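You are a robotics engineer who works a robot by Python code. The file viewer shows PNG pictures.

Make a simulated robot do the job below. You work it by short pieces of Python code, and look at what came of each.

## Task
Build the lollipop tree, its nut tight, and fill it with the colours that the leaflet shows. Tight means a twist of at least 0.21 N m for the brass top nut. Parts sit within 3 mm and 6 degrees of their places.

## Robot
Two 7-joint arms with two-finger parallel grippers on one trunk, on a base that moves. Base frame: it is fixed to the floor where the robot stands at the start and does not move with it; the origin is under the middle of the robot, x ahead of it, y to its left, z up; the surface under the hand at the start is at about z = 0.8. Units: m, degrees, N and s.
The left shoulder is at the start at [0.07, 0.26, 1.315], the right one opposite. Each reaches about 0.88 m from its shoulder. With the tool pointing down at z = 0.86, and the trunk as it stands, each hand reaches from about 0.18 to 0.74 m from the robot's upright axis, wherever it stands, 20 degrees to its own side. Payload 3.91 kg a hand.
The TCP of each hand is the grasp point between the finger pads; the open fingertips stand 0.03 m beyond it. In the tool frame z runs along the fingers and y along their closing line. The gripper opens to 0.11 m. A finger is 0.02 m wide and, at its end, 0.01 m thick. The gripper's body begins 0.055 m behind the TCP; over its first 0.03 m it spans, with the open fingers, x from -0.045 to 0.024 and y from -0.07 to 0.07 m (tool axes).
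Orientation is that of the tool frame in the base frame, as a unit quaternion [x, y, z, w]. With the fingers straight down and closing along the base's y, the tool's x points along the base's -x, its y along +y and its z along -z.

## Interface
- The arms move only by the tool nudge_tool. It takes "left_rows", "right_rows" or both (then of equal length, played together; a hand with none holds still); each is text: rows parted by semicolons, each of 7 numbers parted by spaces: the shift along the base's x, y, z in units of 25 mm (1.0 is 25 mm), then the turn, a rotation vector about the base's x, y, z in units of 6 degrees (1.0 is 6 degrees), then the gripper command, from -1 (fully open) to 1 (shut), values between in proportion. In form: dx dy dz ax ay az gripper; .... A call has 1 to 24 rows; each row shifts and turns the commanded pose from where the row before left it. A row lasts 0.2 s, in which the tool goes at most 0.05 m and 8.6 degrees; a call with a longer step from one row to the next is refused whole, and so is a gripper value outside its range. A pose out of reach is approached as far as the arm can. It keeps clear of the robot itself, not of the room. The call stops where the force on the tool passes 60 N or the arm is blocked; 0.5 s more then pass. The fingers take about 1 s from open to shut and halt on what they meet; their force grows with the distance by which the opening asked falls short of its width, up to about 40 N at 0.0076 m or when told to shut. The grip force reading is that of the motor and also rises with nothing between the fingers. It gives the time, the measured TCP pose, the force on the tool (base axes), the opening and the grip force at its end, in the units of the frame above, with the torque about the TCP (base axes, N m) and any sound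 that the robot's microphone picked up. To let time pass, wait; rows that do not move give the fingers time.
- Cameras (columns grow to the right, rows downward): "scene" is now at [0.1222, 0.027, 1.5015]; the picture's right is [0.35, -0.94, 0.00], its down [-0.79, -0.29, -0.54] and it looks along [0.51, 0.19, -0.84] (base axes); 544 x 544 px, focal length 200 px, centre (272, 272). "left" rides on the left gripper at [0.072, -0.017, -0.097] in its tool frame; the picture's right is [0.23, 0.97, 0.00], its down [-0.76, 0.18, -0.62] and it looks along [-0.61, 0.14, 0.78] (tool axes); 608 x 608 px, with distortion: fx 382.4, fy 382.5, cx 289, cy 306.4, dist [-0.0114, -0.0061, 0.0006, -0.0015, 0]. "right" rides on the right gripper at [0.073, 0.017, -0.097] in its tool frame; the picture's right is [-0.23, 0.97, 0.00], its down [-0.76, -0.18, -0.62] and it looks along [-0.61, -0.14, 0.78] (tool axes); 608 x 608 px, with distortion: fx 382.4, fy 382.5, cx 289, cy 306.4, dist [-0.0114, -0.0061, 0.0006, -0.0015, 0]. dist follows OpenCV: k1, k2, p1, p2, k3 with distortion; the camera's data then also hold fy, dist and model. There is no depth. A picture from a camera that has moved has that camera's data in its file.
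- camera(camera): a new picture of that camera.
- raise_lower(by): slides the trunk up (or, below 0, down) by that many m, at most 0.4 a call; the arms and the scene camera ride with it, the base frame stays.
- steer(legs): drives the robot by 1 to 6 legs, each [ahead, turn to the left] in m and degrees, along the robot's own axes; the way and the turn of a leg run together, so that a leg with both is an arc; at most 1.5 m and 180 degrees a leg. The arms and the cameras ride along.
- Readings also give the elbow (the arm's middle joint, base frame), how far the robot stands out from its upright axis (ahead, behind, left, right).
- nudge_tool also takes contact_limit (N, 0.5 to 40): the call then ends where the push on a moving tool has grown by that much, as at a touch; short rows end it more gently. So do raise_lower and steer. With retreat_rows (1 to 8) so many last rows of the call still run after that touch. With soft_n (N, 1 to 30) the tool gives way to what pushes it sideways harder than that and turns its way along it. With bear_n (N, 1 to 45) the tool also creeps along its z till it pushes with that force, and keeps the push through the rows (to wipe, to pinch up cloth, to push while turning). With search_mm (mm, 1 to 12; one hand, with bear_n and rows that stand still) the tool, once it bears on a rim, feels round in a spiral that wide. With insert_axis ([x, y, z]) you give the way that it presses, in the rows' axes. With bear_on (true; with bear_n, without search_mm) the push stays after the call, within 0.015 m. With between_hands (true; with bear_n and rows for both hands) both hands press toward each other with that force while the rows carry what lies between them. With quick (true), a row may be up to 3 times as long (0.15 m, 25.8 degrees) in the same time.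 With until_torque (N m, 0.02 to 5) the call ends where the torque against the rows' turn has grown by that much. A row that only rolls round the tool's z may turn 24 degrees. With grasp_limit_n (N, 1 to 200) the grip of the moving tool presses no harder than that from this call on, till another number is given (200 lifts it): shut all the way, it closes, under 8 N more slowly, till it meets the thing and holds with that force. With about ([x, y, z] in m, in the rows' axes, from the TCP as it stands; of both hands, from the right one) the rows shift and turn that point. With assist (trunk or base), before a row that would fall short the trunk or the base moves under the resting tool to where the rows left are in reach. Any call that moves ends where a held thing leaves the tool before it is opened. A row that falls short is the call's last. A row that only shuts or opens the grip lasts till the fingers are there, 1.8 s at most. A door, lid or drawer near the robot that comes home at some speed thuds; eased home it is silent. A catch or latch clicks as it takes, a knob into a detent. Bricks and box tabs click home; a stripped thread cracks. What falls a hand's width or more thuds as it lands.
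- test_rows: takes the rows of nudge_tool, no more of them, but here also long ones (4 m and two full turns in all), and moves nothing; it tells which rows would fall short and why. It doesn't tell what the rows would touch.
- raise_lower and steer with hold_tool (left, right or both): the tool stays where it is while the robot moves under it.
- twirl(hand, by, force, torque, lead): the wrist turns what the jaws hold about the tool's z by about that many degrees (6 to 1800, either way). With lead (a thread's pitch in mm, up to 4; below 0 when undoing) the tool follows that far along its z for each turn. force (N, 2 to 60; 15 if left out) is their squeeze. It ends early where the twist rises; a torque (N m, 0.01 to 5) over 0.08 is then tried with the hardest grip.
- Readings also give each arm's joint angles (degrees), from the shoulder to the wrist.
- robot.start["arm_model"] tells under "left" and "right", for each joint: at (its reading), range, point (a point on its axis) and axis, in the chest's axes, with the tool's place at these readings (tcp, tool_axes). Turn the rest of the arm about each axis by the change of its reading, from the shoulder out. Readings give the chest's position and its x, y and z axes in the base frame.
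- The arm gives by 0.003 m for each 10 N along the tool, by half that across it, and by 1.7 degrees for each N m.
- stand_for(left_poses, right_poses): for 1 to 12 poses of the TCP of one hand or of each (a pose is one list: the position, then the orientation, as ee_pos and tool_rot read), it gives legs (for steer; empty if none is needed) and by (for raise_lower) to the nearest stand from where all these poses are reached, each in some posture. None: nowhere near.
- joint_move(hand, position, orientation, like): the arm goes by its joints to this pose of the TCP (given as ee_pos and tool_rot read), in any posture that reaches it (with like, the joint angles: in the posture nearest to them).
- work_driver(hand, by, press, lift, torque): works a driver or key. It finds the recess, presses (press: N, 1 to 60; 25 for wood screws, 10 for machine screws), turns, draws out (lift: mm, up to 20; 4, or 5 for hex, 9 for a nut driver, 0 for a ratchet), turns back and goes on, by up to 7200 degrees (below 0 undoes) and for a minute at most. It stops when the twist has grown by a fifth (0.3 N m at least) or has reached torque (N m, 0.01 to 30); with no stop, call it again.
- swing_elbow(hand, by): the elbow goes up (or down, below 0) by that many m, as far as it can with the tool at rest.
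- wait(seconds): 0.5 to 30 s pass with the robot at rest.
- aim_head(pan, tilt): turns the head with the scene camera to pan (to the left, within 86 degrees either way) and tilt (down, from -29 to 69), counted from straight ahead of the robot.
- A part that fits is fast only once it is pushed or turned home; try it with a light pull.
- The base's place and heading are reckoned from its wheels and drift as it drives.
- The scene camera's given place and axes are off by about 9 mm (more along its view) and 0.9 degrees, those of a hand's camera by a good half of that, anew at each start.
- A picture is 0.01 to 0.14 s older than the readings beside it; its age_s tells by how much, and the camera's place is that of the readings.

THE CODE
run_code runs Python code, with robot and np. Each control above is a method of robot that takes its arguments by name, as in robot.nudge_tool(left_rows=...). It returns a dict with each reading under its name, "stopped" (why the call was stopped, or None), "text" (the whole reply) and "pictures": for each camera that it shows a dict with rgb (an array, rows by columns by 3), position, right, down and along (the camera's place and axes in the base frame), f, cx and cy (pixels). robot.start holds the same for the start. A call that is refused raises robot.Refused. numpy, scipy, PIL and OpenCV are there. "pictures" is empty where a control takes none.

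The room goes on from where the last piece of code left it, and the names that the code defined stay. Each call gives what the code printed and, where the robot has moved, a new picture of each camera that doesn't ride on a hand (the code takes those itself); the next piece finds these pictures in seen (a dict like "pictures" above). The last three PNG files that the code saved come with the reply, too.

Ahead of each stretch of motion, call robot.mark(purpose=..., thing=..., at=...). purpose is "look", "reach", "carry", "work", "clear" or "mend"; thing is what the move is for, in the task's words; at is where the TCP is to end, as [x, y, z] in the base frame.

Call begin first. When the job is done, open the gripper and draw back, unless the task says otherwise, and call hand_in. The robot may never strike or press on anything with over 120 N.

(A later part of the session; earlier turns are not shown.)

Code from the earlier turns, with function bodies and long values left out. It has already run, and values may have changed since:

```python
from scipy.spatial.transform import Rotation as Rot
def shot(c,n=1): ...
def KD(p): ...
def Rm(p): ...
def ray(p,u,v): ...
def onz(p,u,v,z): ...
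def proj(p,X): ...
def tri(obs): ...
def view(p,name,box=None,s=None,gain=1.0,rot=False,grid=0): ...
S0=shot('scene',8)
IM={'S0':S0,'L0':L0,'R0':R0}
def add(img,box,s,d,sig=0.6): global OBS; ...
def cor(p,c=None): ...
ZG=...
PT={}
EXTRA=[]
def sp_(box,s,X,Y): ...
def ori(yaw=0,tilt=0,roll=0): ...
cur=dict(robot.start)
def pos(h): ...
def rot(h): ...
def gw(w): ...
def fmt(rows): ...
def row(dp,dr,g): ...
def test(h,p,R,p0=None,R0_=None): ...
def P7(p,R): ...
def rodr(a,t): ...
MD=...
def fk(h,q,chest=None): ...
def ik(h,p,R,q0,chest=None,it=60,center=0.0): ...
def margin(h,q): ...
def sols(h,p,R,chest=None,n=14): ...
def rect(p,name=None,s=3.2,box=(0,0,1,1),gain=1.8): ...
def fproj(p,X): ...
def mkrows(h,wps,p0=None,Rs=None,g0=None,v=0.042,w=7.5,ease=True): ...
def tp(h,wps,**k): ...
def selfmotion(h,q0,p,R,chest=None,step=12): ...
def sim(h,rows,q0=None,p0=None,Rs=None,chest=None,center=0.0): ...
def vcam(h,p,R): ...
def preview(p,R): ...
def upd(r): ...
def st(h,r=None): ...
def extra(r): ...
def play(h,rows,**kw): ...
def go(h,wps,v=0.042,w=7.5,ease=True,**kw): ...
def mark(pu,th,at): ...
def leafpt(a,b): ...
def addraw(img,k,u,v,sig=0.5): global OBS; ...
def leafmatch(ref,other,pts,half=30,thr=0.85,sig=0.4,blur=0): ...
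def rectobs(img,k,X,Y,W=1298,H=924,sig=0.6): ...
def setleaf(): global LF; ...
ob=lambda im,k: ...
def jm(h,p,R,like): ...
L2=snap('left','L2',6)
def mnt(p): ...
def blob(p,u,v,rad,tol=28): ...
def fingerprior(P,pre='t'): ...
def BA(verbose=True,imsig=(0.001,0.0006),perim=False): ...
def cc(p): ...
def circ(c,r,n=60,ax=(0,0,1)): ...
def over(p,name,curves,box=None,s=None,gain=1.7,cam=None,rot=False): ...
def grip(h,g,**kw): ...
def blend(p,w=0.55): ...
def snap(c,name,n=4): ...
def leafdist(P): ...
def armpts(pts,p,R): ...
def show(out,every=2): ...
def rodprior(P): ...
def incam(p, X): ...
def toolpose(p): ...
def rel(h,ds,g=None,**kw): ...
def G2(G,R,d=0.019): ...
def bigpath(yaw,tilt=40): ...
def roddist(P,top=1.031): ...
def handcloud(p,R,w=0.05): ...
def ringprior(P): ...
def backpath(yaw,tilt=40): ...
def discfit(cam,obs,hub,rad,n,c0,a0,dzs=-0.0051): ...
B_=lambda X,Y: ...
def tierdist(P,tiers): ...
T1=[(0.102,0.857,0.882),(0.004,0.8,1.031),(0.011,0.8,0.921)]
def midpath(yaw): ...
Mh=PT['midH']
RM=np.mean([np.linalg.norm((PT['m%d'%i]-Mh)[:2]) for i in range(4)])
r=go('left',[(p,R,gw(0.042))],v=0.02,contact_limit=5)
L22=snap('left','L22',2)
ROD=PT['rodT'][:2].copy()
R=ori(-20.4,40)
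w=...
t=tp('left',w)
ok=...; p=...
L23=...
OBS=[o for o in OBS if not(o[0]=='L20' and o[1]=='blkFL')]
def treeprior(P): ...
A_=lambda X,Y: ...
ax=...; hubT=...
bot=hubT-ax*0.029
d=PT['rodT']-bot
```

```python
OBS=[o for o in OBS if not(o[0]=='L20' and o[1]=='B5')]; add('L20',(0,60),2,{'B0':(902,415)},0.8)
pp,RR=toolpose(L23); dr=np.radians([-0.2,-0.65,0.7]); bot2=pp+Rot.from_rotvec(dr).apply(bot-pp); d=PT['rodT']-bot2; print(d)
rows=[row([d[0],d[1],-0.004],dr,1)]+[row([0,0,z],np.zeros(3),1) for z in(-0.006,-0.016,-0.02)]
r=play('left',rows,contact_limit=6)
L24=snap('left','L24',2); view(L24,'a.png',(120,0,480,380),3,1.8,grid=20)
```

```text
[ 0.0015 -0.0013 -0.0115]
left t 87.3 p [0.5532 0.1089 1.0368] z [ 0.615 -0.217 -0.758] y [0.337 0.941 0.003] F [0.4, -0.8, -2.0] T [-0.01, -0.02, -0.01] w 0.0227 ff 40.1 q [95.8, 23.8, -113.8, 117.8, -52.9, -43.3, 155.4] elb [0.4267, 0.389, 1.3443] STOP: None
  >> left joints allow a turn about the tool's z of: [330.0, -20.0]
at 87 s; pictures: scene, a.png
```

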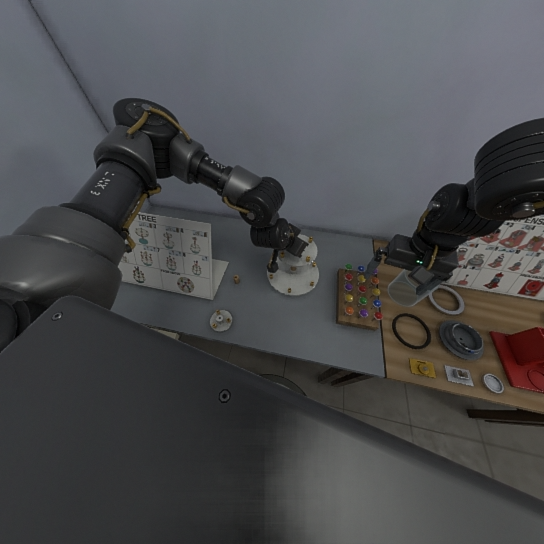

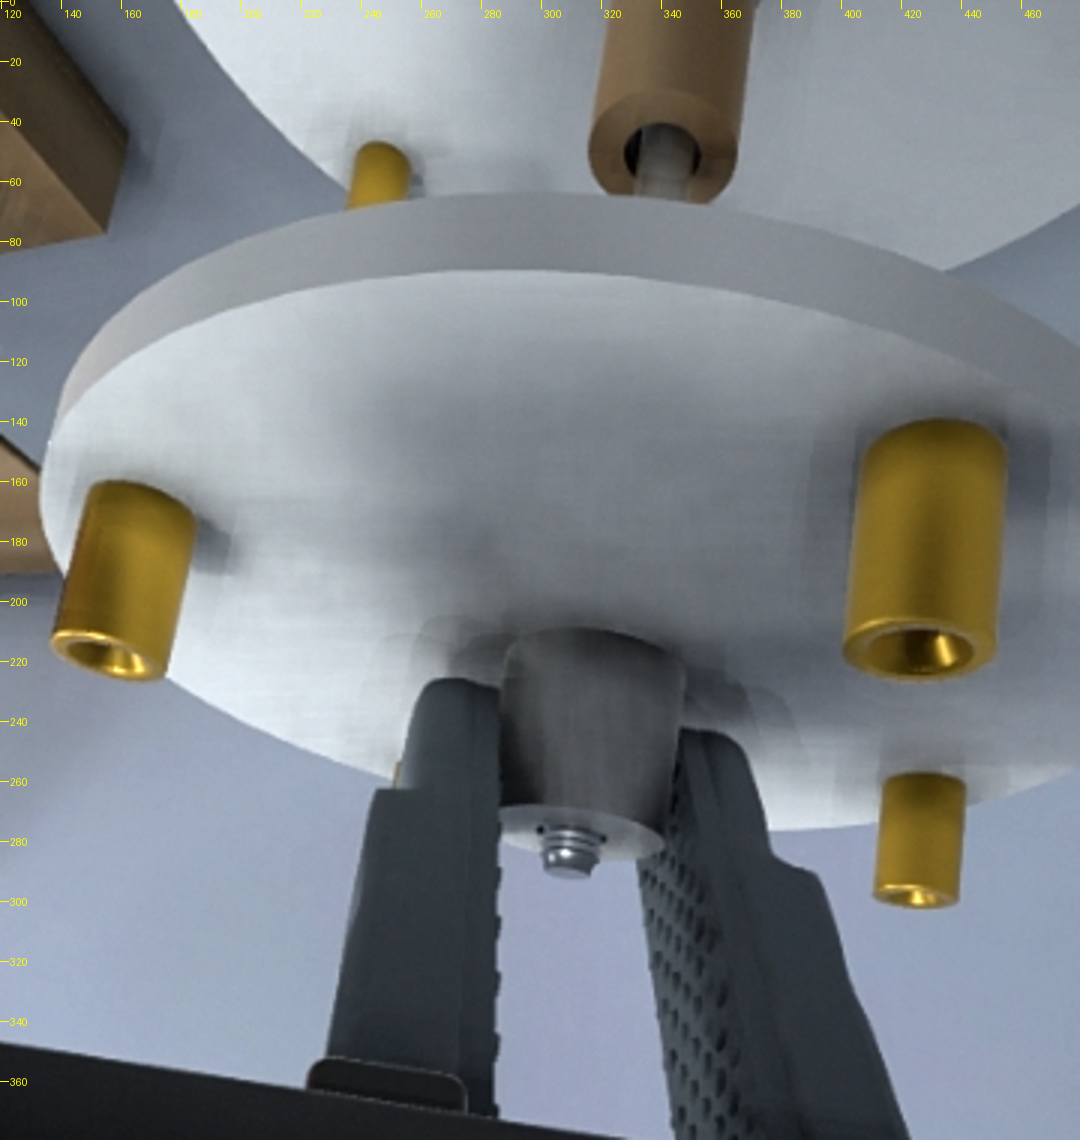

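```python
r=rel('left',[(0,-0.0002,-0.009)]+[(0,0,-0.018)]*3)
r=rel('left',[(0,0,-0.008),(0,0,-0.009)],contact_limit=6)
L25=snap('left','L25',3); view(L25,'a.png',(0,0,608,400),2,1.8,grid=20)
pp,RR=toolpose(L25); print('hub top',pp+RR.apply(incam(L23,hubT)))
add('L11',(0,60),2,{'nutT':(1015,556)},1.0)
N=PT['nutT']
for dx in (0,0.05,0.1):
  for cz in (1.314,1.24,1.16):
    ch=np.array([dx,0,cz]); best=None
    for tilt,yaw in ((0,0),):
        R=ori(yaw,tilt); p=G2(np.r_[N[:2],0.811],R,0.024); q,e,_=ik('left',p,R,[90,25,-130,50,-40,30,130],ch)
        if e>1e-3: print(dx,cz,'no',round(e,3)); continue
        for q,pts in selfmotion('left',q,p,R,ch):
            c_=leafdist(armpts(pts,p,R)[0]).min()
            if best is None or c_>best[0]: best=(c_,q.round(0),pts[3].round(2))
        print(dx,cz,best)
```

```text
left t 88.7 p [0.5539 0.1082 0.972 ] z [ 0.614 -0.214 -0.76 ] y [0.336 0.942 0.007] F [-1.5, 0.5, -1.4] T [0.01, 0.0, 0.0] w 0.0227 ff 39.3 q [88.1, 23.8, -117.3, 112.5, -42.0, -48.1, 144.6] elb [0.4237, 0.3876, 1.2926] STOP: None
  >> left joints allow a turn about the tool's z of: [330.0, -40.0]
left t 90.0 p [0.5536 0.1088 0.9636] z [ 0.613 -0.218 -0.759] y [0.339 0.941 0.004] F [-0.4, 0.0, -2.1] T [0.03, 0.04, -0.01] w 0.0227 ff 39.6 q [86.5, 24.1, -117.2, 111.5, -40.3, -48.6, 142.3] elb [0.4242, 0.3909, 1.2826] STOP: stopped in row 2 (left hand): the force on the tool changed by as much as was asked; the commanded pose now lies on the row's line, as far along as the tool got
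  >> left joints allow a turn about the tool's z of: [330.0, -40.0] | stopped in row 2 (left hand): the force on the tool changed by as much as was asked; the commanded pose now lies on the row's line, as far along as the tool got
hub top [0.564  0.1049 0.9524]
0 1.314 (np.float64(0.05603826457474722), array([  73.,   28., -146.,   22.,  -37.,   45.,  116.]), array([0.39, 0.42, 1.19]))
0 1.24 (np.float64(0.06866747530213624), array([  86.,   35., -139.,   40.,  -50.,   34.,  110.]), array([0.39, 0.46, 1.2 ]))
0 1.16 (np.float64(0.0643144011906914), array([  98.,   38., -139.,   49.,  -58.,   32.,  108.]), array([0.38, 0.48, 1.18]))
0.05 1.314 (np.float64(0.0916537202600427), array([  77.,   17.,  127.,   43.,   58.,   14., -157.]), array([0.46, 0.39, 1.21]))
0.05 1.24 (np.float64(0.08688064266931766), array([  94.,   44., -142.,   63.,  -45.,   23.,  117.]), array([0.41, 0.51, 1.23]))
0.05 1.16 (np.float64(0.07861160123865844), array([ 106.,   46., -143.,   70.,  -53.,   24.,  116.]), array([0.39, 0.52, 1.21]))
0.1 1.314 (np.float64(0.10438678569337041), array([  85.,   48., -140.,   67.,  -38.,   15.,  118.]), array([0.44, 0.53, 1.27]))
0.1 1.24 (np.float64(0.09801965379636657), array([  97.,   52., -141.,   77.,  -46.,   14.,  118.]), array([0.42, 0.55, 1.25]))
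0.1 1.16 (np.float64(0.08694176339176314), array([ 110.,   55., -142.,   83.,  -56.,   15.,  118.]), array([0.4 , 0.56, 1.22]))
at 90 s; pictures: scene, a.png
```

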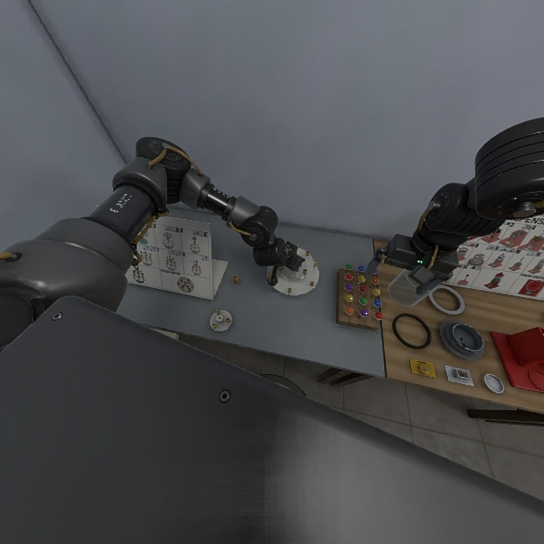

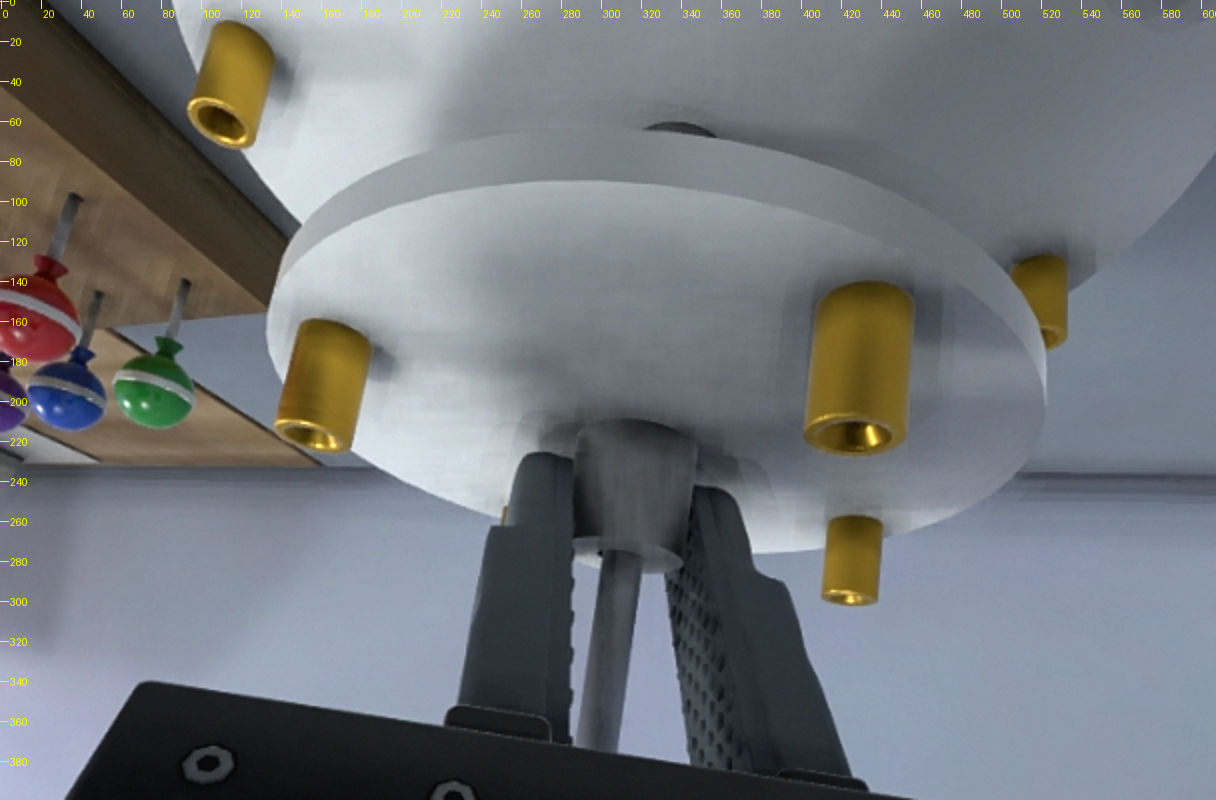

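```python
add('L25',(0,0),2,{'B4':(222,123),'l40':(154,390),'l41':(66,395)},0.7)
T2=[(0.102,0.857,0.883),(0.072,0.922,0.948),(0.004,0.8,1.031),(0.012,0.8,0.953)]
Hs=PT['smallH']; SA=PT['spA']
def rep(h,out,T,every=2,wd=0.05):
    for i,(q,e,pts,p,R) in enumerate(out):
        if i%every and i!=len(out)-1: continue
        A,Hn=armpts(pts,p,R); HC=handcloud(p,R,wd); print(p.round(3),q.round(0),'elb',pts[3].round(2),'leaf arm %.3f hand %.3f tree arm %.3f hand %.3f'%(leafdist(A).min(),leafdist(HC).min(),tierdist(A,T).min(),tierdist(HC,T).min()),round(e,4))
Rs_=ori(-45,40); Gs=np.r_[Hs[:2]+0.012*np.array([.707,.707]),0.8235]; ps=G2(Gs,Rs_,0.02)
wl=[(pos('left')-rot('left').apply([0,0,0.055]),None),((0.42,0.19,0.99),ori(-35,40),gw(0.07)),((0.31,0.29,0.92),Rs_),(ps-Rs_.apply([0,0,0.055])+[0,0,0.01],Rs_),(ps,Rs_)]
print(tp('left',wl)); ol=sim('left',mkrows('left',wl)); rep('left',ol,T2)
def jpath(h,q0,q1,n=9):
    out=[]
    for t in np.linspace(0,1,n):
        q=np.array(q0)+(np.array(q1)-np.array(q0))*t; x,Rx,pts,_=fk(h,q); out.append((q,0,pts,x,Rot.from_matrix(Rx)))
    return out
Ra=ori(60,40); pa=G2(np.r_[SA[:2],0.823],Ra,0.018); pi_=np.array([0.37,0.10,1.04]); Ri=ori(55,30)
for seed in ([90,30,-100,110,-40,-15,90],[70,30,-70,110,-50,-20,80]):
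    qi,e,_=ik('right',pi_,Ri,seed); print('right',qi.round(0),e); rep('right',jpath('right',cur['right_joint angles'],qi),T2,2,0.11)
    wr=[(pa-Ra.apply([0,0,0.06])+[-0.005,0,0.02],Ra),(pa,Ra)]; print(' then'); rep('right',sim('right',mkrows('right',wr,p0=pi_,Rs=Ri),q0=qi,p0=pi_,Rs=Ri),T2)
```

```text
(13, 'every row is in reach')
[0.542 0.113 0.978] [  88.   25. -117.  116.  -44.  -49.  147.] elb [0.43 0.39 1.29] leaf arm 0.216 hand 0.174 tree arm 0.065 hand 0.001 0.0
[0.485 0.145 1.   ] [  90.   33. -117.  129.  -45.  -53.  144.] elb [0.4  0.44 1.3 ] leaf arm 0.223 hand 0.149 tree arm 0.122 hand 0.024 0.0
[0.421 0.189 0.99 ] [  81.   51. -114.  139.  -30.  -52.  112.] elb [0.33 0.53 1.26] leaf arm 0.192 hand 0.116 tree arm 0.168 hand 0.071 0.0
[0.368 0.237 0.957] [  63.   66. -110.  140.  -11.  -46.   78.] elb [0.23 0.59 1.23] leaf arm 0.168 hand 0.095 tree arm 0.218 hand 0.120 0.0
[0.316 0.285 0.924] [  50.   77. -111.  137.    4.  -33.   55.] elb [0.15 0.62 1.24] leaf arm 0.163 hand 0.085 tree arm 0.266 hand 0.175 0.0
[0.276 0.335 0.888] [  42.   82. -115.  131.   14.  -21.   44.] elb [0.12 0.63 1.25] leaf arm 0.169 hand 0.072 tree arm 0.316 hand 0.237 0.0
[0.299 0.312 0.839] [  40.   72. -115.  123.   17.  -22.   46.] elb [0.15 0.61 1.2 ] leaf arm 0.128 hand 0.045 tree arm 0.278 hand 0.207 0.0002
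right [  94.   -7. -103.  121.  -66.  -32.  159.] 7.120087988629196e-05
[ 0.46  -0.158  1.129] [ 131.   14. -136.  119.  -42.   20. -172.] elb [ 0.37 -0.33  1.54] leaf arm 0.561 hand 0.477 tree arm 0.326 hand 0.209 0
[ 0.456 -0.103  1.088] [ 122.    8. -128.  120.  -48.    7.  -90.] elb [ 0.4  -0.29  1.5 ] leaf arm 0.501 hand 0.396 tree arm 0.266 hand 0.163 0
[ 0.439 -0.039  1.056] [ 112.    3. -120.  120.  -54.   -6.   -7.] elb [ 0.43 -0.25  1.45] leaf arm 0.442 hand 0.354 tree arm 0.221 hand 0.122 0
[0.409 0.03  1.039] [ 103.   -2. -112.  120.  -60.  -19.   76.] elb [ 0.44 -0.22  1.39] leaf arm 0.388 hand 0.293 tree arm 0.199 hand 0.090 0
[0.37 0.1  1.04] [  94.   -7. -103.  121.  -66.  -32.  159.] elb [ 0.44 -0.18  1.34] leaf arm 0.347 hand 0.256 tree arm 0.210 hand 0.089 0
 then
[0.376 0.114 1.029] [  92.   -8. -104.  117.  -64.  -33.  155.] elb [ 0.44 -0.18  1.32] leaf arm 0.330 hand 0.244 tree arm 0.196 hand 0.092 0.0
[0.401 0.172 0.983] [  84.  -11. -107.  102.  -53.  -36.  137.] elb [ 0.43 -0.16  1.27] leaf arm 0.261 hand 0.172 tree arm 0.147 hand 0.064 0.0
[0.426 0.229 0.937] [  78.  -16. -112.   85.  -39.  -33.  121.] elb [ 0.42 -0.13  1.23] leaf arm 0.193 hand 0.104 tree arm 0.119 hand 0.045 0.0
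[0.45  0.28  0.886] [  68.  -22. -112.   64.  -29.  -28.  104.] elb [ 0.38 -0.09  1.18] leaf arm 0.135 hand 0.056 tree arm 0.106 hand 0.036 0.0001
[0.468 0.305 0.837] [ 39. -22. -70.  47. -22. -39.  40.] elb [ 0.29 -0.09  1.06] leaf arm 0.112 hand 0.036 tree arm 0.085 hand 0.022 0.0245
right [ 82.  -6. -90. 120. -83. -35. 157.] 2.003858038504156e-06
[ 0.46  -0.158  1.129] [ 131.   14. -136.  119.  -42.   20. -172.] elb [ 0.37 -0.33  1.54] leaf arm 0.561 hand 0.477 tree arm 0.326 hand 0.209 0
[ 0.451 -0.101  1.08 ] [ 118.    9. -125.  119.  -52.    6.  -90.] elb [ 0.41 -0.29  1.48] leaf arm 0.497 hand 0.391 tree arm 0.261 hand 0.155 0
[ 0.43  -0.035  1.046] [ 106.    4. -113.  120.  -63.   -8.   -8.] elb [ 0.44 -0.26  1.41] leaf arm 0.437 hand 0.345 tree arm 0.214 hand 0.121 0
[0.4   0.035 1.032] [  94.   -1. -102.  120.  -73.  -21.   74.] elb [ 0.45 -0.22  1.34] leaf arm 0.384 hand 0.288 tree arm 0.197 hand 0.085 0
[0.37 0.1  1.04] [ 82.  -6. -90. 120. -83. -35. 157.] elb [ 0.44 -0.19  1.27] leaf arm 0.347 hand 0.256 tree arm 0.210 hand 0.089 0
 then
[0.376 0.114 1.029] [ 80.  -6. -91. 116. -80. -37. 151.] elb [ 0.44 -0.19  1.25] leaf arm 0.330 hand 0.244 tree arm 0.196 hand 0.092 0.0
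[0.401 0.172 0.983] [ 72.  -8. -93. 100. -66. -42. 128.] elb [ 0.42 -0.17  1.2 ] leaf arm 0.261 hand 0.172 tree arm 0.147 hand 0.064 0.0
[0.426 0.229 0.937] [ 67. -13. -98.  84. -46. -40. 108.] elb [ 0.4  -0.15  1.17] leaf arm 0.193 hand 0.104 tree arm 0.119 hand 0.045 0.0
[0.45  0.28  0.886] [  63.  -20. -104.   64.  -31.  -31.   94.] elb [ 0.37 -0.1   1.15] leaf arm 0.135 hand 0.056 tree arm 0.106 hand 0.036 0.0
[0.468 0.305 0.837] [ 39. -22. -70.  47. -22. -39.  40.] elb [ 0.29 -0.09  1.06] leaf arm 0.112 hand 0.036 tree arm 0.085 hand 0.022 0.0245
at 90 s; pictures: scene
```

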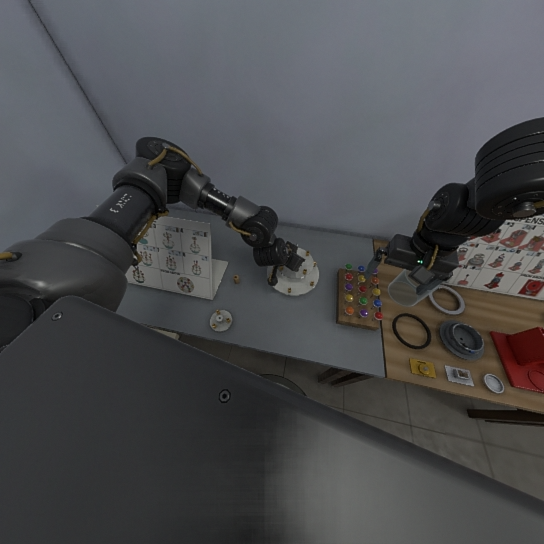

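```python
def chest_of(x,y,hd,z): return (np.array([x,y,z]),Rot.from_euler('z',hd,degrees=True).as_matrix())
def fk(h,q,chest=None):
    m=MD[h]
    if chest is None: t=np.array(cur['chest position'],float); R=np.array(cur['chest axes'],float).T
    elif isinstance(chest,tuple): t,R=chest
    else: t=np.array(chest,float); R=np.eye(3)
    pts=[];axs=[]
    for i in range(7):
        pts.append(R@m['pt'][i]+t); axs.append(R@m['ax'][i])
        Ri=rodr(m['ax'][i],np.radians(q[i]-m['at'][i])); t=t+R@(m['pt'][i]-Ri@m['pt'][i]); R=R@Ri
    return R@m['tcp']+t,R@m['T'],np.array(pts),np.array(axs)
def m6(h,q): m=MD[h]['lim'][:6]; return np.minimum(q[:6]-m[:,0],m[:,1]-q[:6]).min()
def bestm(h,p,R,ch,seed,f=None):
    q,e,pts=ik(h,np.array(p),R,seed,ch,center=0.4)
    if e>1e-3: return -1,q
    c=[((m6(h,q) if f is None else f(q,pts)),q) for q,pts in selfmotion(h,q,np.array(p),R,ch,step=14)]
    return max(c,key=lambda x:x[0])
sock=lambda a,r:ROD+r*np.array([np.cos(np.radians(a)),np.sin(np.radians(a))])
tg={'s69':np.r_[sock(69,.0896),0.955],'s9':np.r_[sock(9,.0896),0.955],'s129':np.r_[sock(129,.0896),0.955],'top':np.r_[sock(39,.03),1.12],'l40':np.r_[PT['l40'][:2],0.90],'l42':np.r_[PT['l42'][:2],0.90],'l02':np.r_[PT['l02'][:2],0.90]}
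for d_,hd,cz in ((0.1,12,1.314),(0.1,18,1.314),(0.1,18,1.26),(0.13,18,1.29),(0.08,15,1.27),(0.13,12,1.29)):
    a=np.radians(hd/2); ch=chest_of(d_*np.cos(a),d_*np.sin(a),hd,cz); out=[]
    for k,p in tg.items():
        m_,q=bestm('right',p,ori(150,0),ch,[90,0,-120,70,-55,15,0]); out.append('%s %d'%(k,m_))
    m_,q=bestm('right',pa,Ra,ch,[68,-10,-100,70,-30,-28,104]); out.append('A %d'%m_)
    R=ori(0,0); p=G2(np.r_[N[:2],0.811],R,0.024); c_,q=bestm('left',p,R,ch,[90,35,-135,60,-40,20,120],lambda q,pts:leafdist(armpts(pts,p,R)[0]).min())
    print(d_,hd,cz,out,'nut %.3f'%c_,q.round(0))
print('box corner',tri([(cc(S0),178,335),(cc(L2),155,41)]))
view(S0,'a.png',(120,300,420,420),5,2.2,grid=10); view(L2,'b.png',(0,0,300,180),4,2.2,grid=10)
```

```text
0.1 12 1.314 ['s69 7', 's9 16', 's129 9', 'top 18', 'l40 24', 'l42 23', 'l02 13', 'A 15'] nut 0.093 [  77.    2.  121.   44.   59.   11. -155.]
0.1 18 1.314 ['s69 15', 's9 24', 's129 16', 'top 25', 'l40 23', 'l42 22', 'l02 9', 'A 22'] nut 0.080 [  77.   15. -132.   35.  -50.   27.  106.]
0.1 18 1.26 ['s69 16', 's9 23', 's129 16', 'top 25', 'l40 23', 'l42 20', 'l02 1', 'A 21'] nut 0.081 [  85.   -4.  128.   46.   57.   21. -159.]
0.13 18 1.29 ['s69 17', 's9 24', 's129 15', 'top 26', 'l40 23', 'l42 21', 'l02 1', 'A 22'] nut 0.092 [  86.   23. -137.   58.  -44.   20.  118.]
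0.08 15 1.27 ['s69 12', 's9 20', 's129 13', 'top 21', 'l40 23', 'l42 22', 'l02 8', 'A 18'] nut 0.078 [  84.   21. -133.   43.  -51.   27.  109.]
0.13 12 1.29 ['s69 8', 's9 17', 's129 8', 'top 19', 'l40 24', 'l42 22', 'l02 4', 'A 16'] nut 0.099 [  88.   33. -138.   67.  -43.   16.  119.]
box corner (array([0.2024, 0.4136, 0.7916]), [array([ 0.2, -1.2]), array([-7.7, -8.3])])
at 90 s; pictures: a.png, b.png
```

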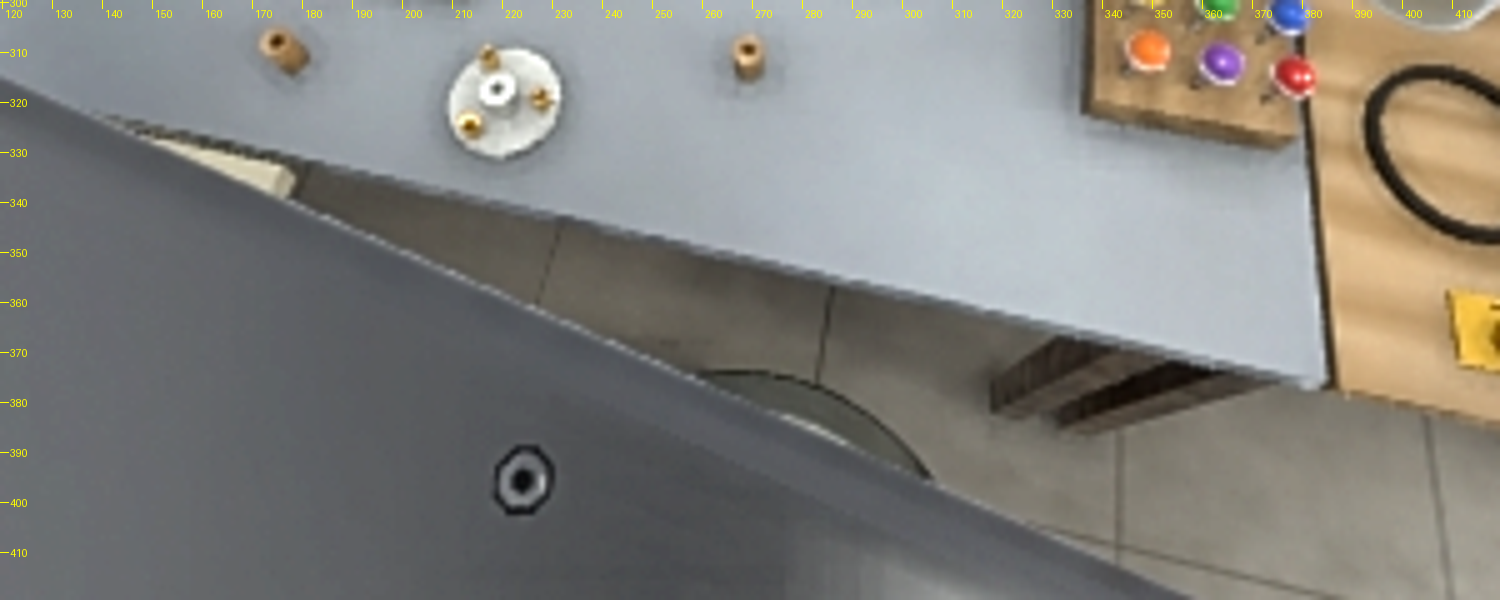

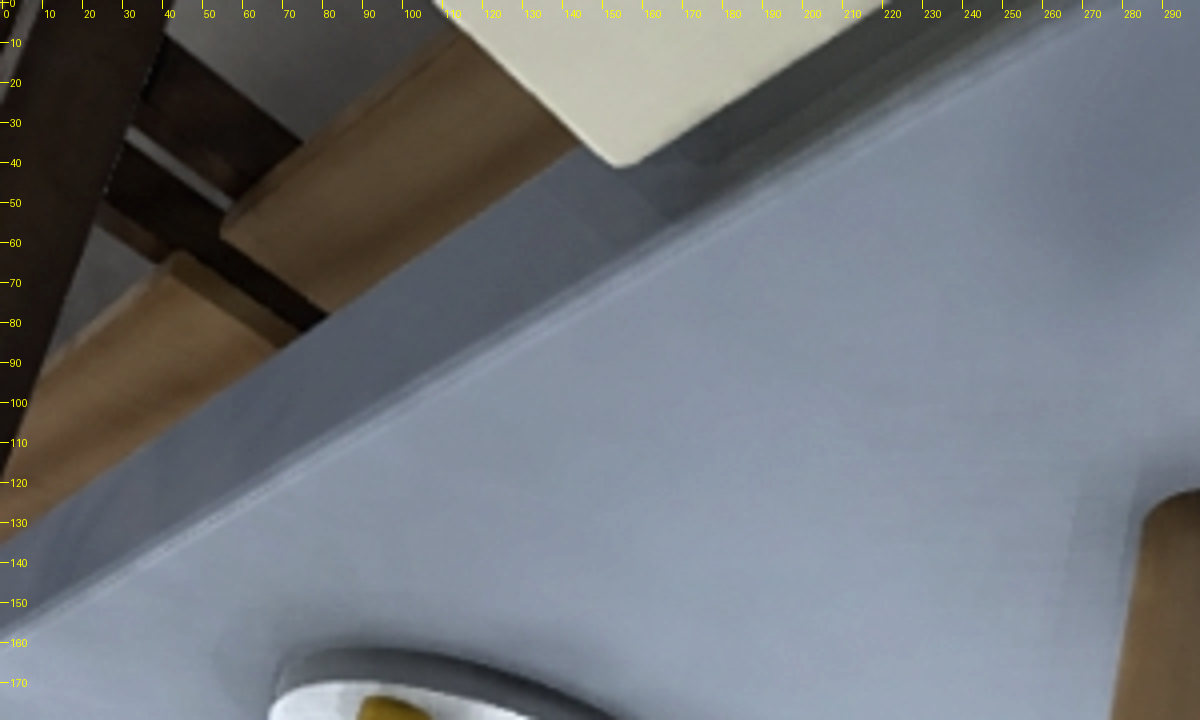

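```python
mark('clear','middle tier',wl[0][0]); grip('left',gw(0.045))
wl=[(pos('left')-rot('left').apply([0,0,0.06]),None),((0.42,0.19,0.995),ori(-35,40),gw(0.07)),((0.31,0.29,0.925),Rs_),(ps-Rs_.apply([0,0,0.055])+[0,0,0.01],Rs_)]
mark('reach','top tier',ps); go('left',wl)
L26=snap('left','L26',4); over(L26,'a.png',[circ(Hs,.012)],(170,80,430,290),6); view(L26,'b.png',(0,0,608,400),2,1.8,grid=20)
```

```text
left t 90.9 p [0.5537 0.1073 0.9631] z [ 0.613 -0.218 -0.759] y [0.339 0.941 0.004] F [-0.1, -0.1, -0.3] T [0.01, 0.02, 0.0] w 0.0452 ff 0.0 q [86.4, 24.1, -117.2, 111.5, -40.2, -48.7, 142.3] elb [0.4242, 0.3909, 1.2826] STOP: None
  >> left joints allow a turn about the tool's z of: [330.0, -40.0]
left t 93.6 p [0.2722 0.3381 0.8889] z [ 0.457 -0.453 -0.765] y [0.706 0.708 0.002] F [-0.1, -0.6, 0.6] T [0.01, 0.01, -0.01] w 0.0703 ff 0.0 q [39.1, 82.6, -112.2, 131.1, 14.5, -20.2, 43.8] elb [0.1114, 0.63, 1.2495] STOP: None
  >> left joints allow a turn about the tool's z of: [210.0, -120.0]
at 94 s; pictures: scene, a.png, b.png
```

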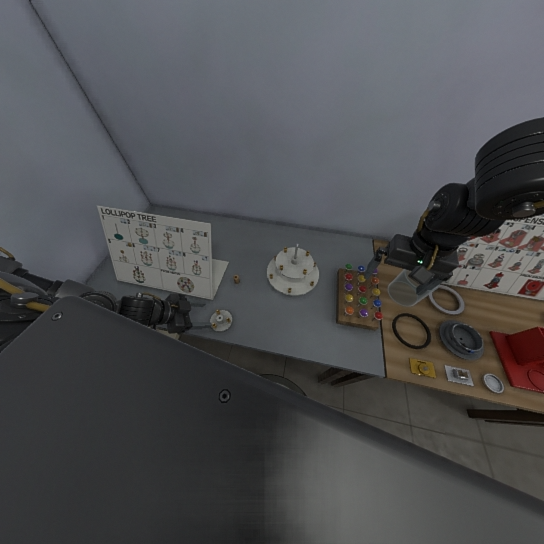

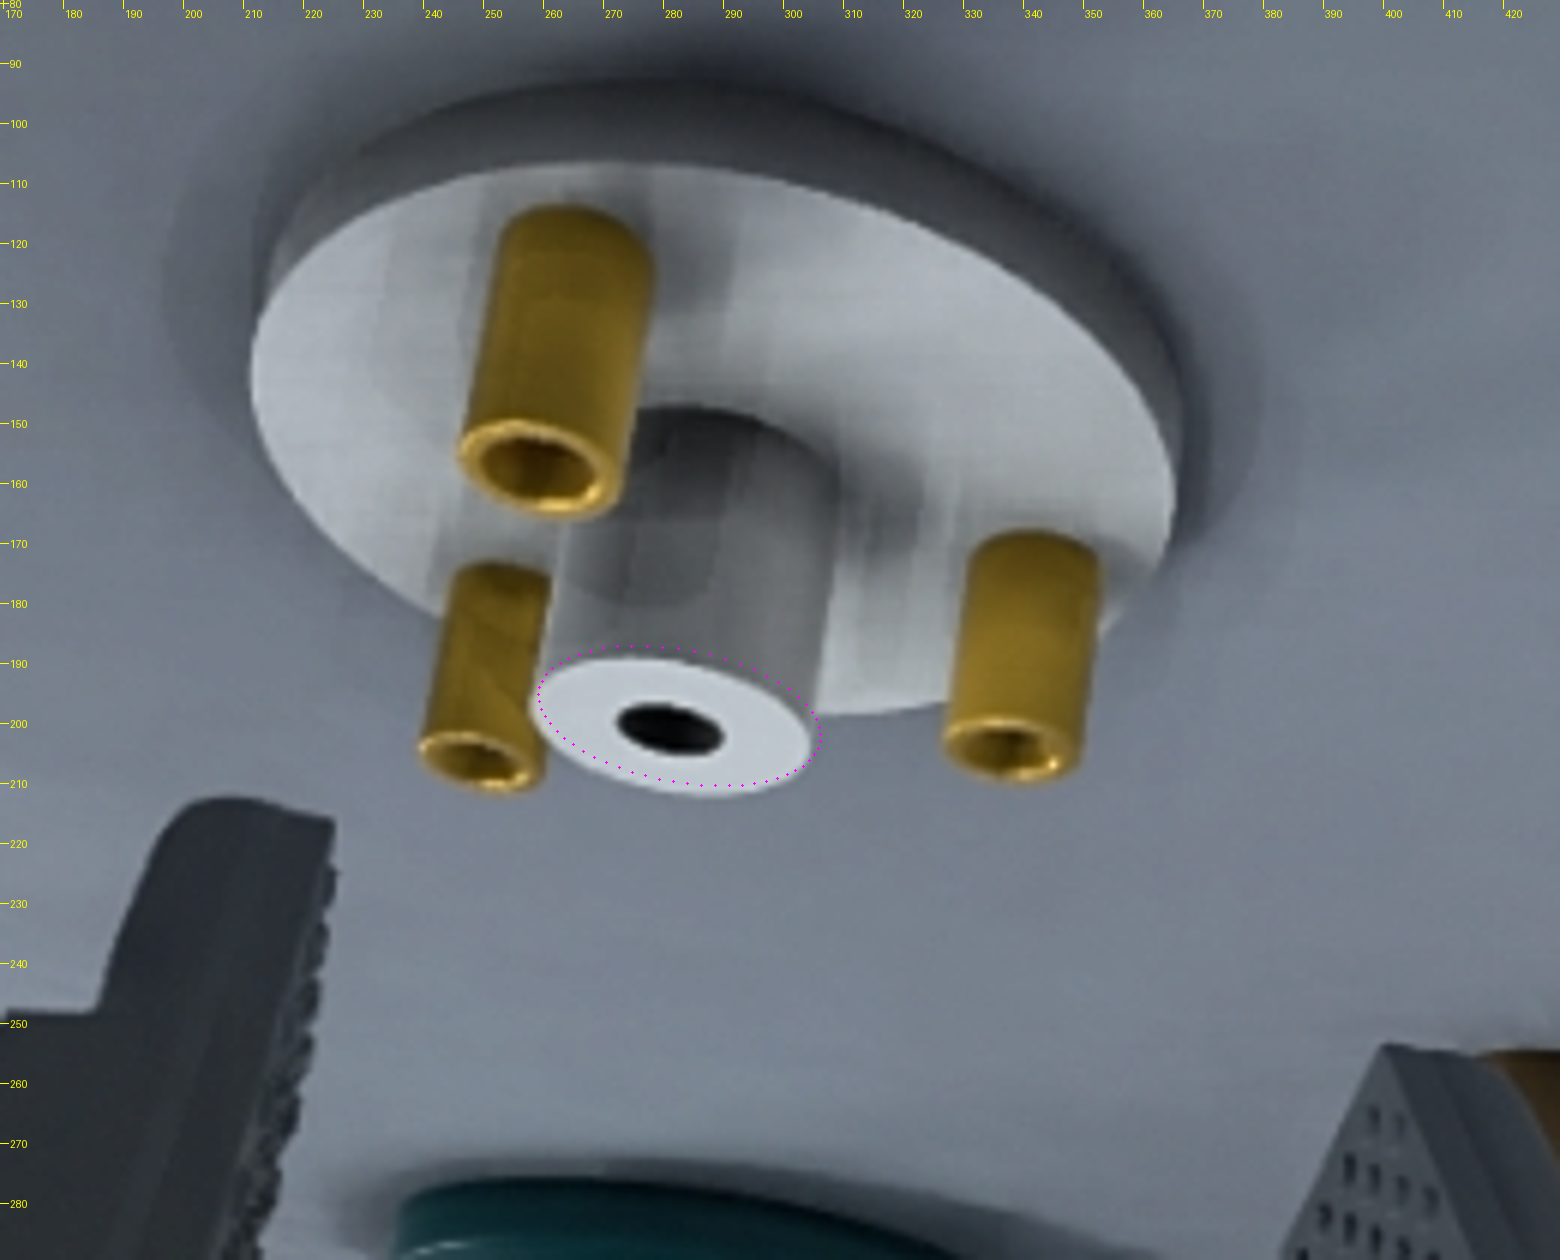

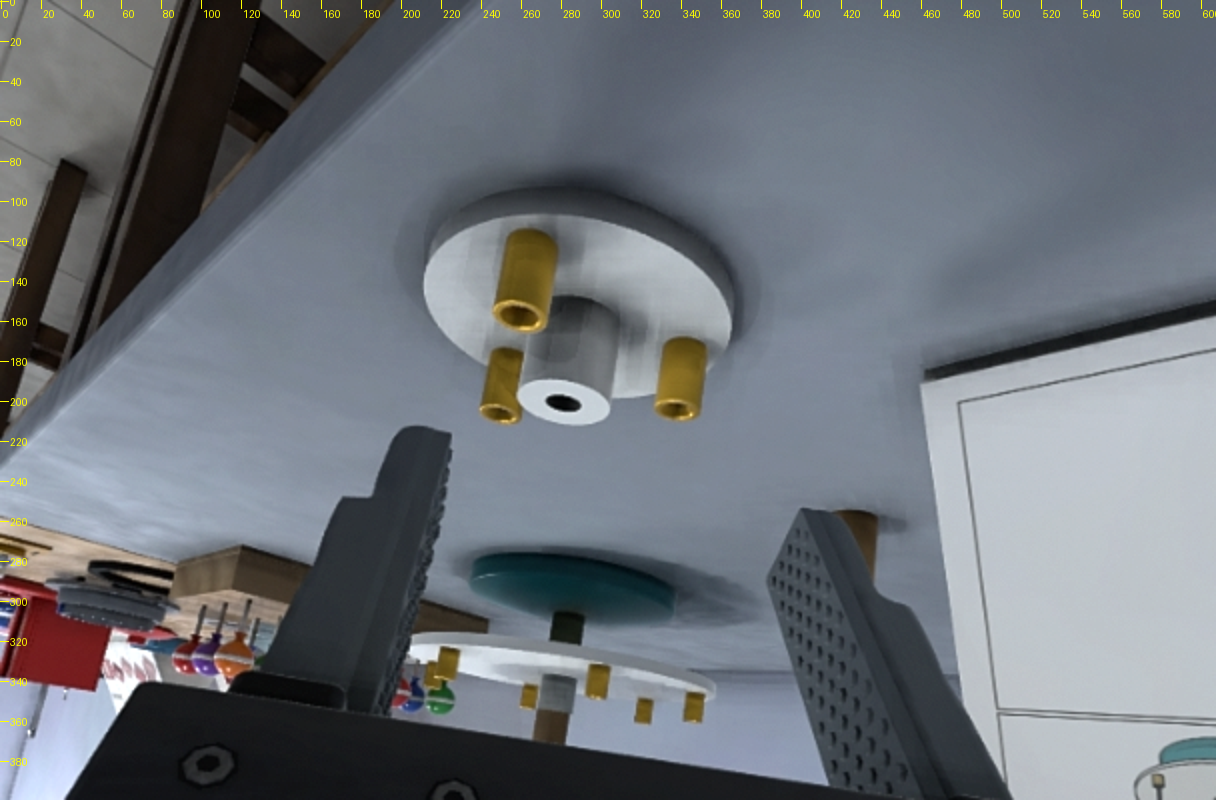

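```python
add('L26',(170,80),6,{'smallH':(670,729),'s0':(1012,749),'s1':(540,471),'s2':(482,762)},0.4)
add('L26',(0,0),2,{'fcBR':(959,403)},0.8)
add('L2',(50,110),5,{'s1':(218,457)},0.5)
add('S0',(195,295),20,{'s0':(452,322),'s2':(662,486),'s1':(380,598)},0.5)
ZG[0]+=['s0','s1','s2']
BA(['smallH','s0','s1','s2'],imsig=(0.0008,0.0005)); Hs=PT['smallH']
for i in range(3): v=PT['s%d'%i]-Hs; print(np.degrees(np.arctan2(v[1],v[0])),np.hypot(*v[:2]))
pp,RR=toolpose(L26); print(pp,pos('left'))
```

```text
scene [ 1.27  0.11 -0.63] [ -1.6  -1.5 -13.8] sd [0.15 0.17 0.08] [2.6 2.1 1.4]
left [-0.65 -0.27  0.02] [ -7.3  -2.1 -12.4] sd [0.06 0.06 0.05] [0.4 0.7 0.4]
right [-0.07 -0.01 -0.38] [ 1.3  1.8 -2.3] sd [0.25 0.2  0.13] [1.7 2.  1.5]
rms 0.20 [('L6', 'm1', array([1.3, 0.7]))]
smallH [0.3003 0.2933 0.8294] [0.7 0.8 0.8]
s0 [0.3214 0.3143 0.8242] [0.9 0.7 0.8]
s1 [0.2719 0.301  0.8242] [0.6 0.8 0.8]
s2 [0.3077 0.2645 0.8242] [0.8 0.9 0.8]
44.765143660773035 0.029710665782798348
164.8779022543182 0.02941663087397503
-75.71718971352175 0.029753434362586883
[0.2728 0.3383 0.8894] [0.2722 0.3381 0.8889]
at 94 s; pictures: none, as the robot has not moved
```

```python
a=np.radians(44.6); Rs_=ori(-45.4,40); Gs=np.r_[Hs[:2]+0.0117*np.array([np.cos(a),np.sin(a)]),0.824]; ps=G2(Gs,Rs_,0.02)
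r=play('left',mkrows('left',[(ps,Rs_,gw(0.063))],p0=pp,v=0.02))
L27=snap('left','L27',2); view(L27,'a.png',(130,100,450,380),4,2,grid=20)
r=grip('left',1,grasp_limit_n=25)
if 0.043<cur['left_grip_width']<0.05:
    mark('carry','top tier',(0.275,0.33,0.95)); go('left',[(pos('left')+[0,0,0.04],None),((0.275,0.33,0.95),None)],v=0.03)
L28=snap('left','L28',3); view(L28,'b.png',(130,100,450,380),4,2,grid=20)
```

```text
left t 95.4 p [0.3005 0.3105 0.8392] z [ 0.45  -0.46  -0.766] y [ 0.71   0.704 -0.005] F [-0.3, -0.1, -0.3] T [-0.02, 0.0, 0.0] w 0.0637 ff 0.1 q [40.3, 72.0, -113.9, 122.7, 15.9, -21.9, 46.9] elb [0.1548, 0.609, 1.1989] STOP: None
  >> left joints allow a turn about the tool's z of: [220.0, -120.0]
left t 96.6 p [0.3024 0.3114 0.8406] z [ 0.447 -0.462 -0.766] y [ 0.71   0.704 -0.01 ] F [0.4, 0.9, 0.6] T [-0.03, -0.02, -0.01] w 0.0464 ff 23.6 q [40.5, 72.0, -113.8, 122.8, 15.7, -22.0, 47.1] elb [0.153, 0.6136, 1.2013] STOP: None
  >> left joints allow a turn about the tool's z of: [220.0, -120.0]
left t 98.1 p [0.2737 0.329  0.9504] z [ 0.447 -0.462 -0.766] y [ 0.71   0.704 -0.01 ] F [0.3, 0.1, 0.0] T [0.01, 0.02, 0.0] w 0.0466 ff 23.8 q [46.1, 89.6, -109.3, 140.9, 3.5, -23.8, 49.5] elb [0.0848, 0.6366, 1.2895] STOP: None
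  >> left joints allow a turn about the tool's z of: [220.0, -120.0]
at 98 s; pictures: scene, a.png, b.png
```

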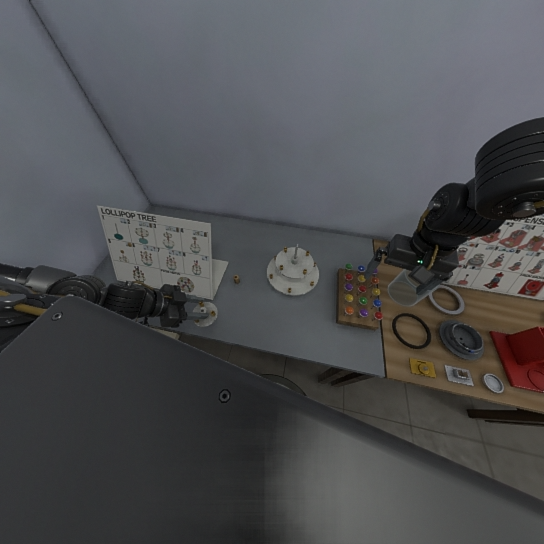

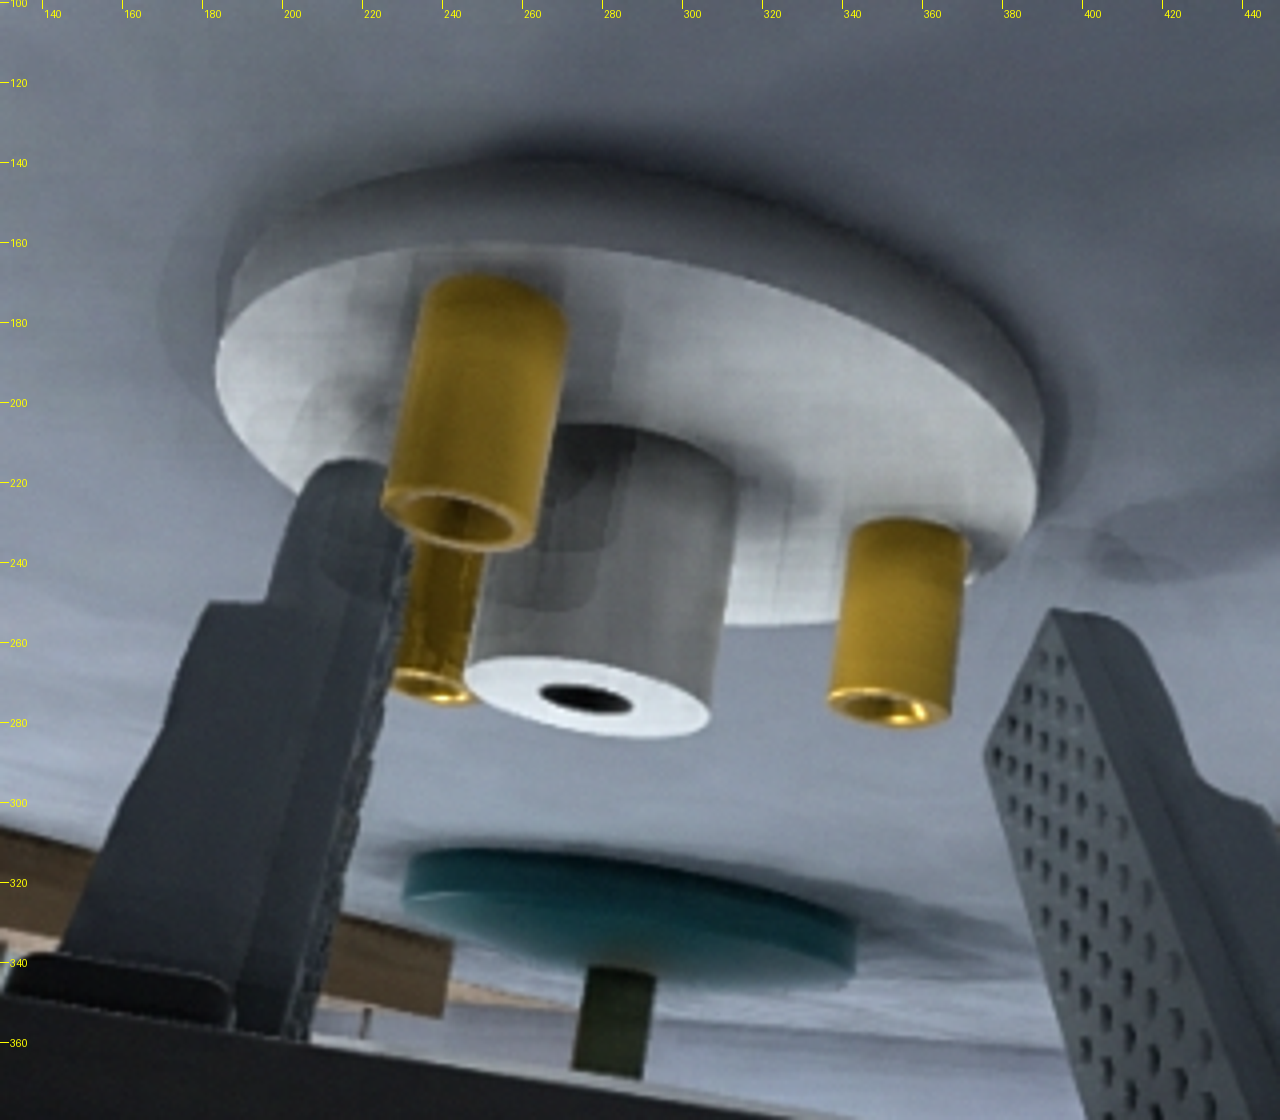

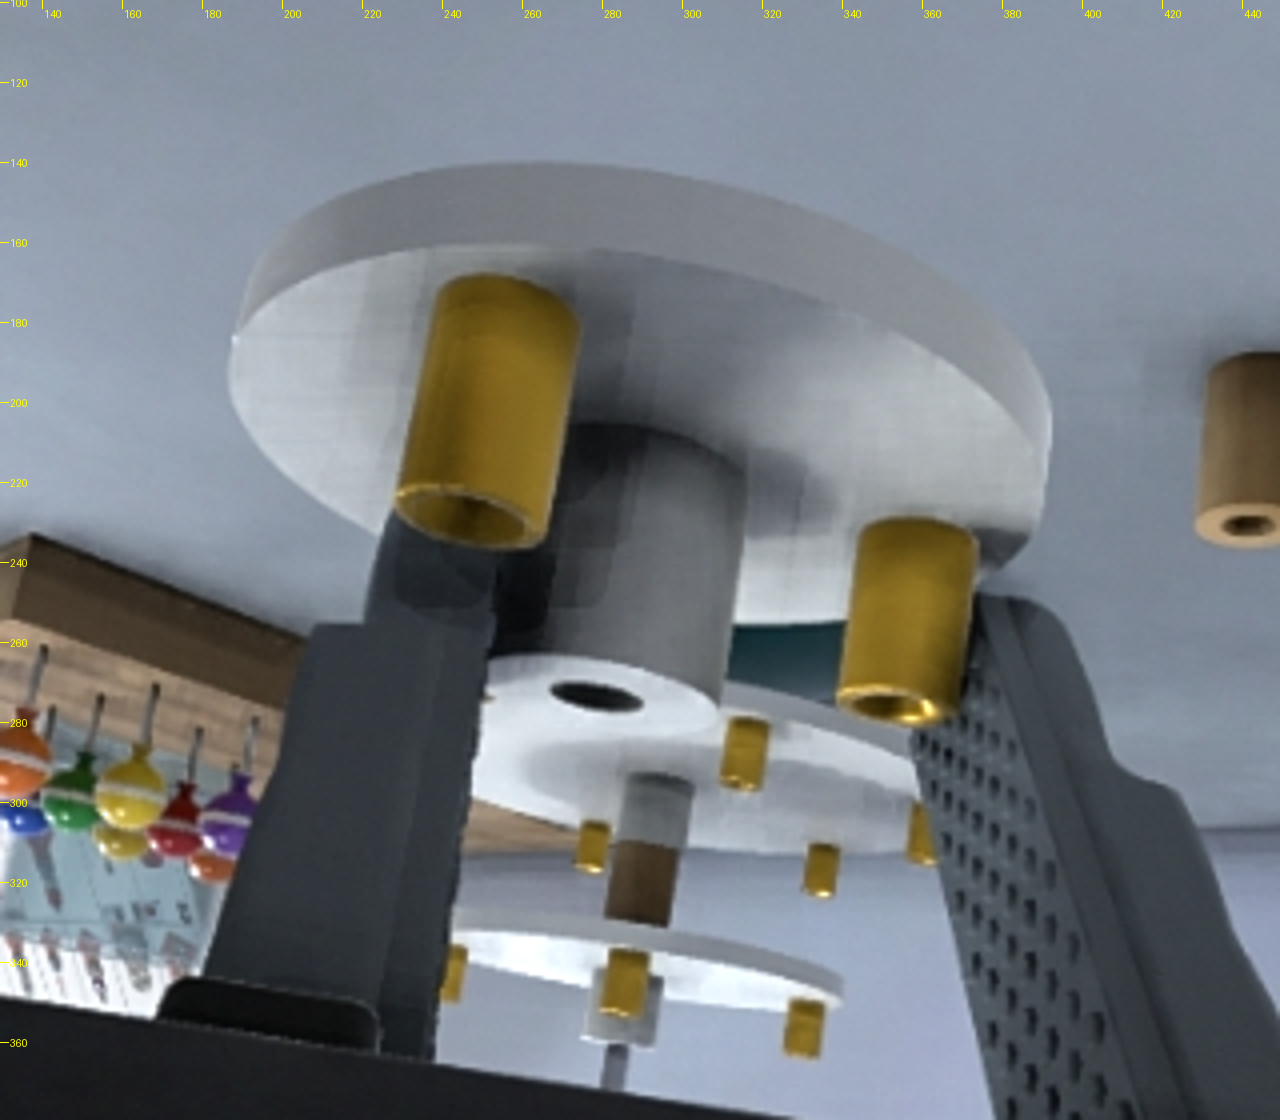

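```python
S2=snap('scene','S2',8); R1=snap('right','R1',4); print(cur['robot x, y, heading'],cur['chest position'],S2['position'],S0['position'])
mark('reach','spacer',(0.593,-0.02,1.129))
r=upd(robot.steer(legs=[[0.11,15]])); print(r['text'])
S3=snap('scene','S3',8); R2=snap('right','R2',4); L29=snap('left','L29',4)
view(S3,'a.png',(130,210,470,440),4,1.6,grid=20); view(R2,'b.png',(0,0,608,400),2,1.6,grid=20); view(L29,'c.png',(0,0,608,400),2,1.7,grid=20)
```

```text
[-0.0003, -0.0019, 0.0] [0.0005, -0.0, 1.318] [0.1224 0.027  1.5047] [0.1222 0.027  1.5015]
clock: 100.0
left_ee_pos: [0.288, 0.4033, 0.9511]
left_tool_rot: [0.244, 0.907, -0.09, 0.331]
left_contact_force: [-0.3, -0.3, -0.4]
left_ft_torque: [0.05, -0.01, -0.01]
left_grip_width: 0.0466
left_finger_force: 23.1
left_joint angles: [45.9, 89.5, -109.4, 140.9, 3.9, -24.0, 49.1]
left_elbow: [0.0268, 0.6536, 1.2883]
right_ee_pos: [0.5936, -0.017, 1.1298]
right_tool_rot: [-0.132, 0.991, -0.001, 0.0]
right_contact_force: [0.4, -0.4, 0.5]
right_ft_torque: [0.0, 0.0, 0.01]
right_grip_width: 0.11
right_finger_force: 0.1
right_joint angles: [130.6, 13.6, -136.3, 119.2, -42.3, 19.7, -172.5]
right_elbow: [0.5513, -0.2072, 1.5451]
trunk travel left (down, up): [-0.828, 0.112]
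robot x, y, heading: [0.1118, 0.0152, 15.0]
stands out: [0.503, 0.284, 0.708, 0.402]
chest position: [0.1102, 0.0144, 1.3179]
chest axes: [[0.9653, 0.2611, 0.0006], [-0.2611, 0.9653, 0.0], [-0.0006, -0.0001, 1.0]]
head pan, tilt: [20.4, 57.2]
at 100 s; pictures: scene, a.png, b.png, c.png
```

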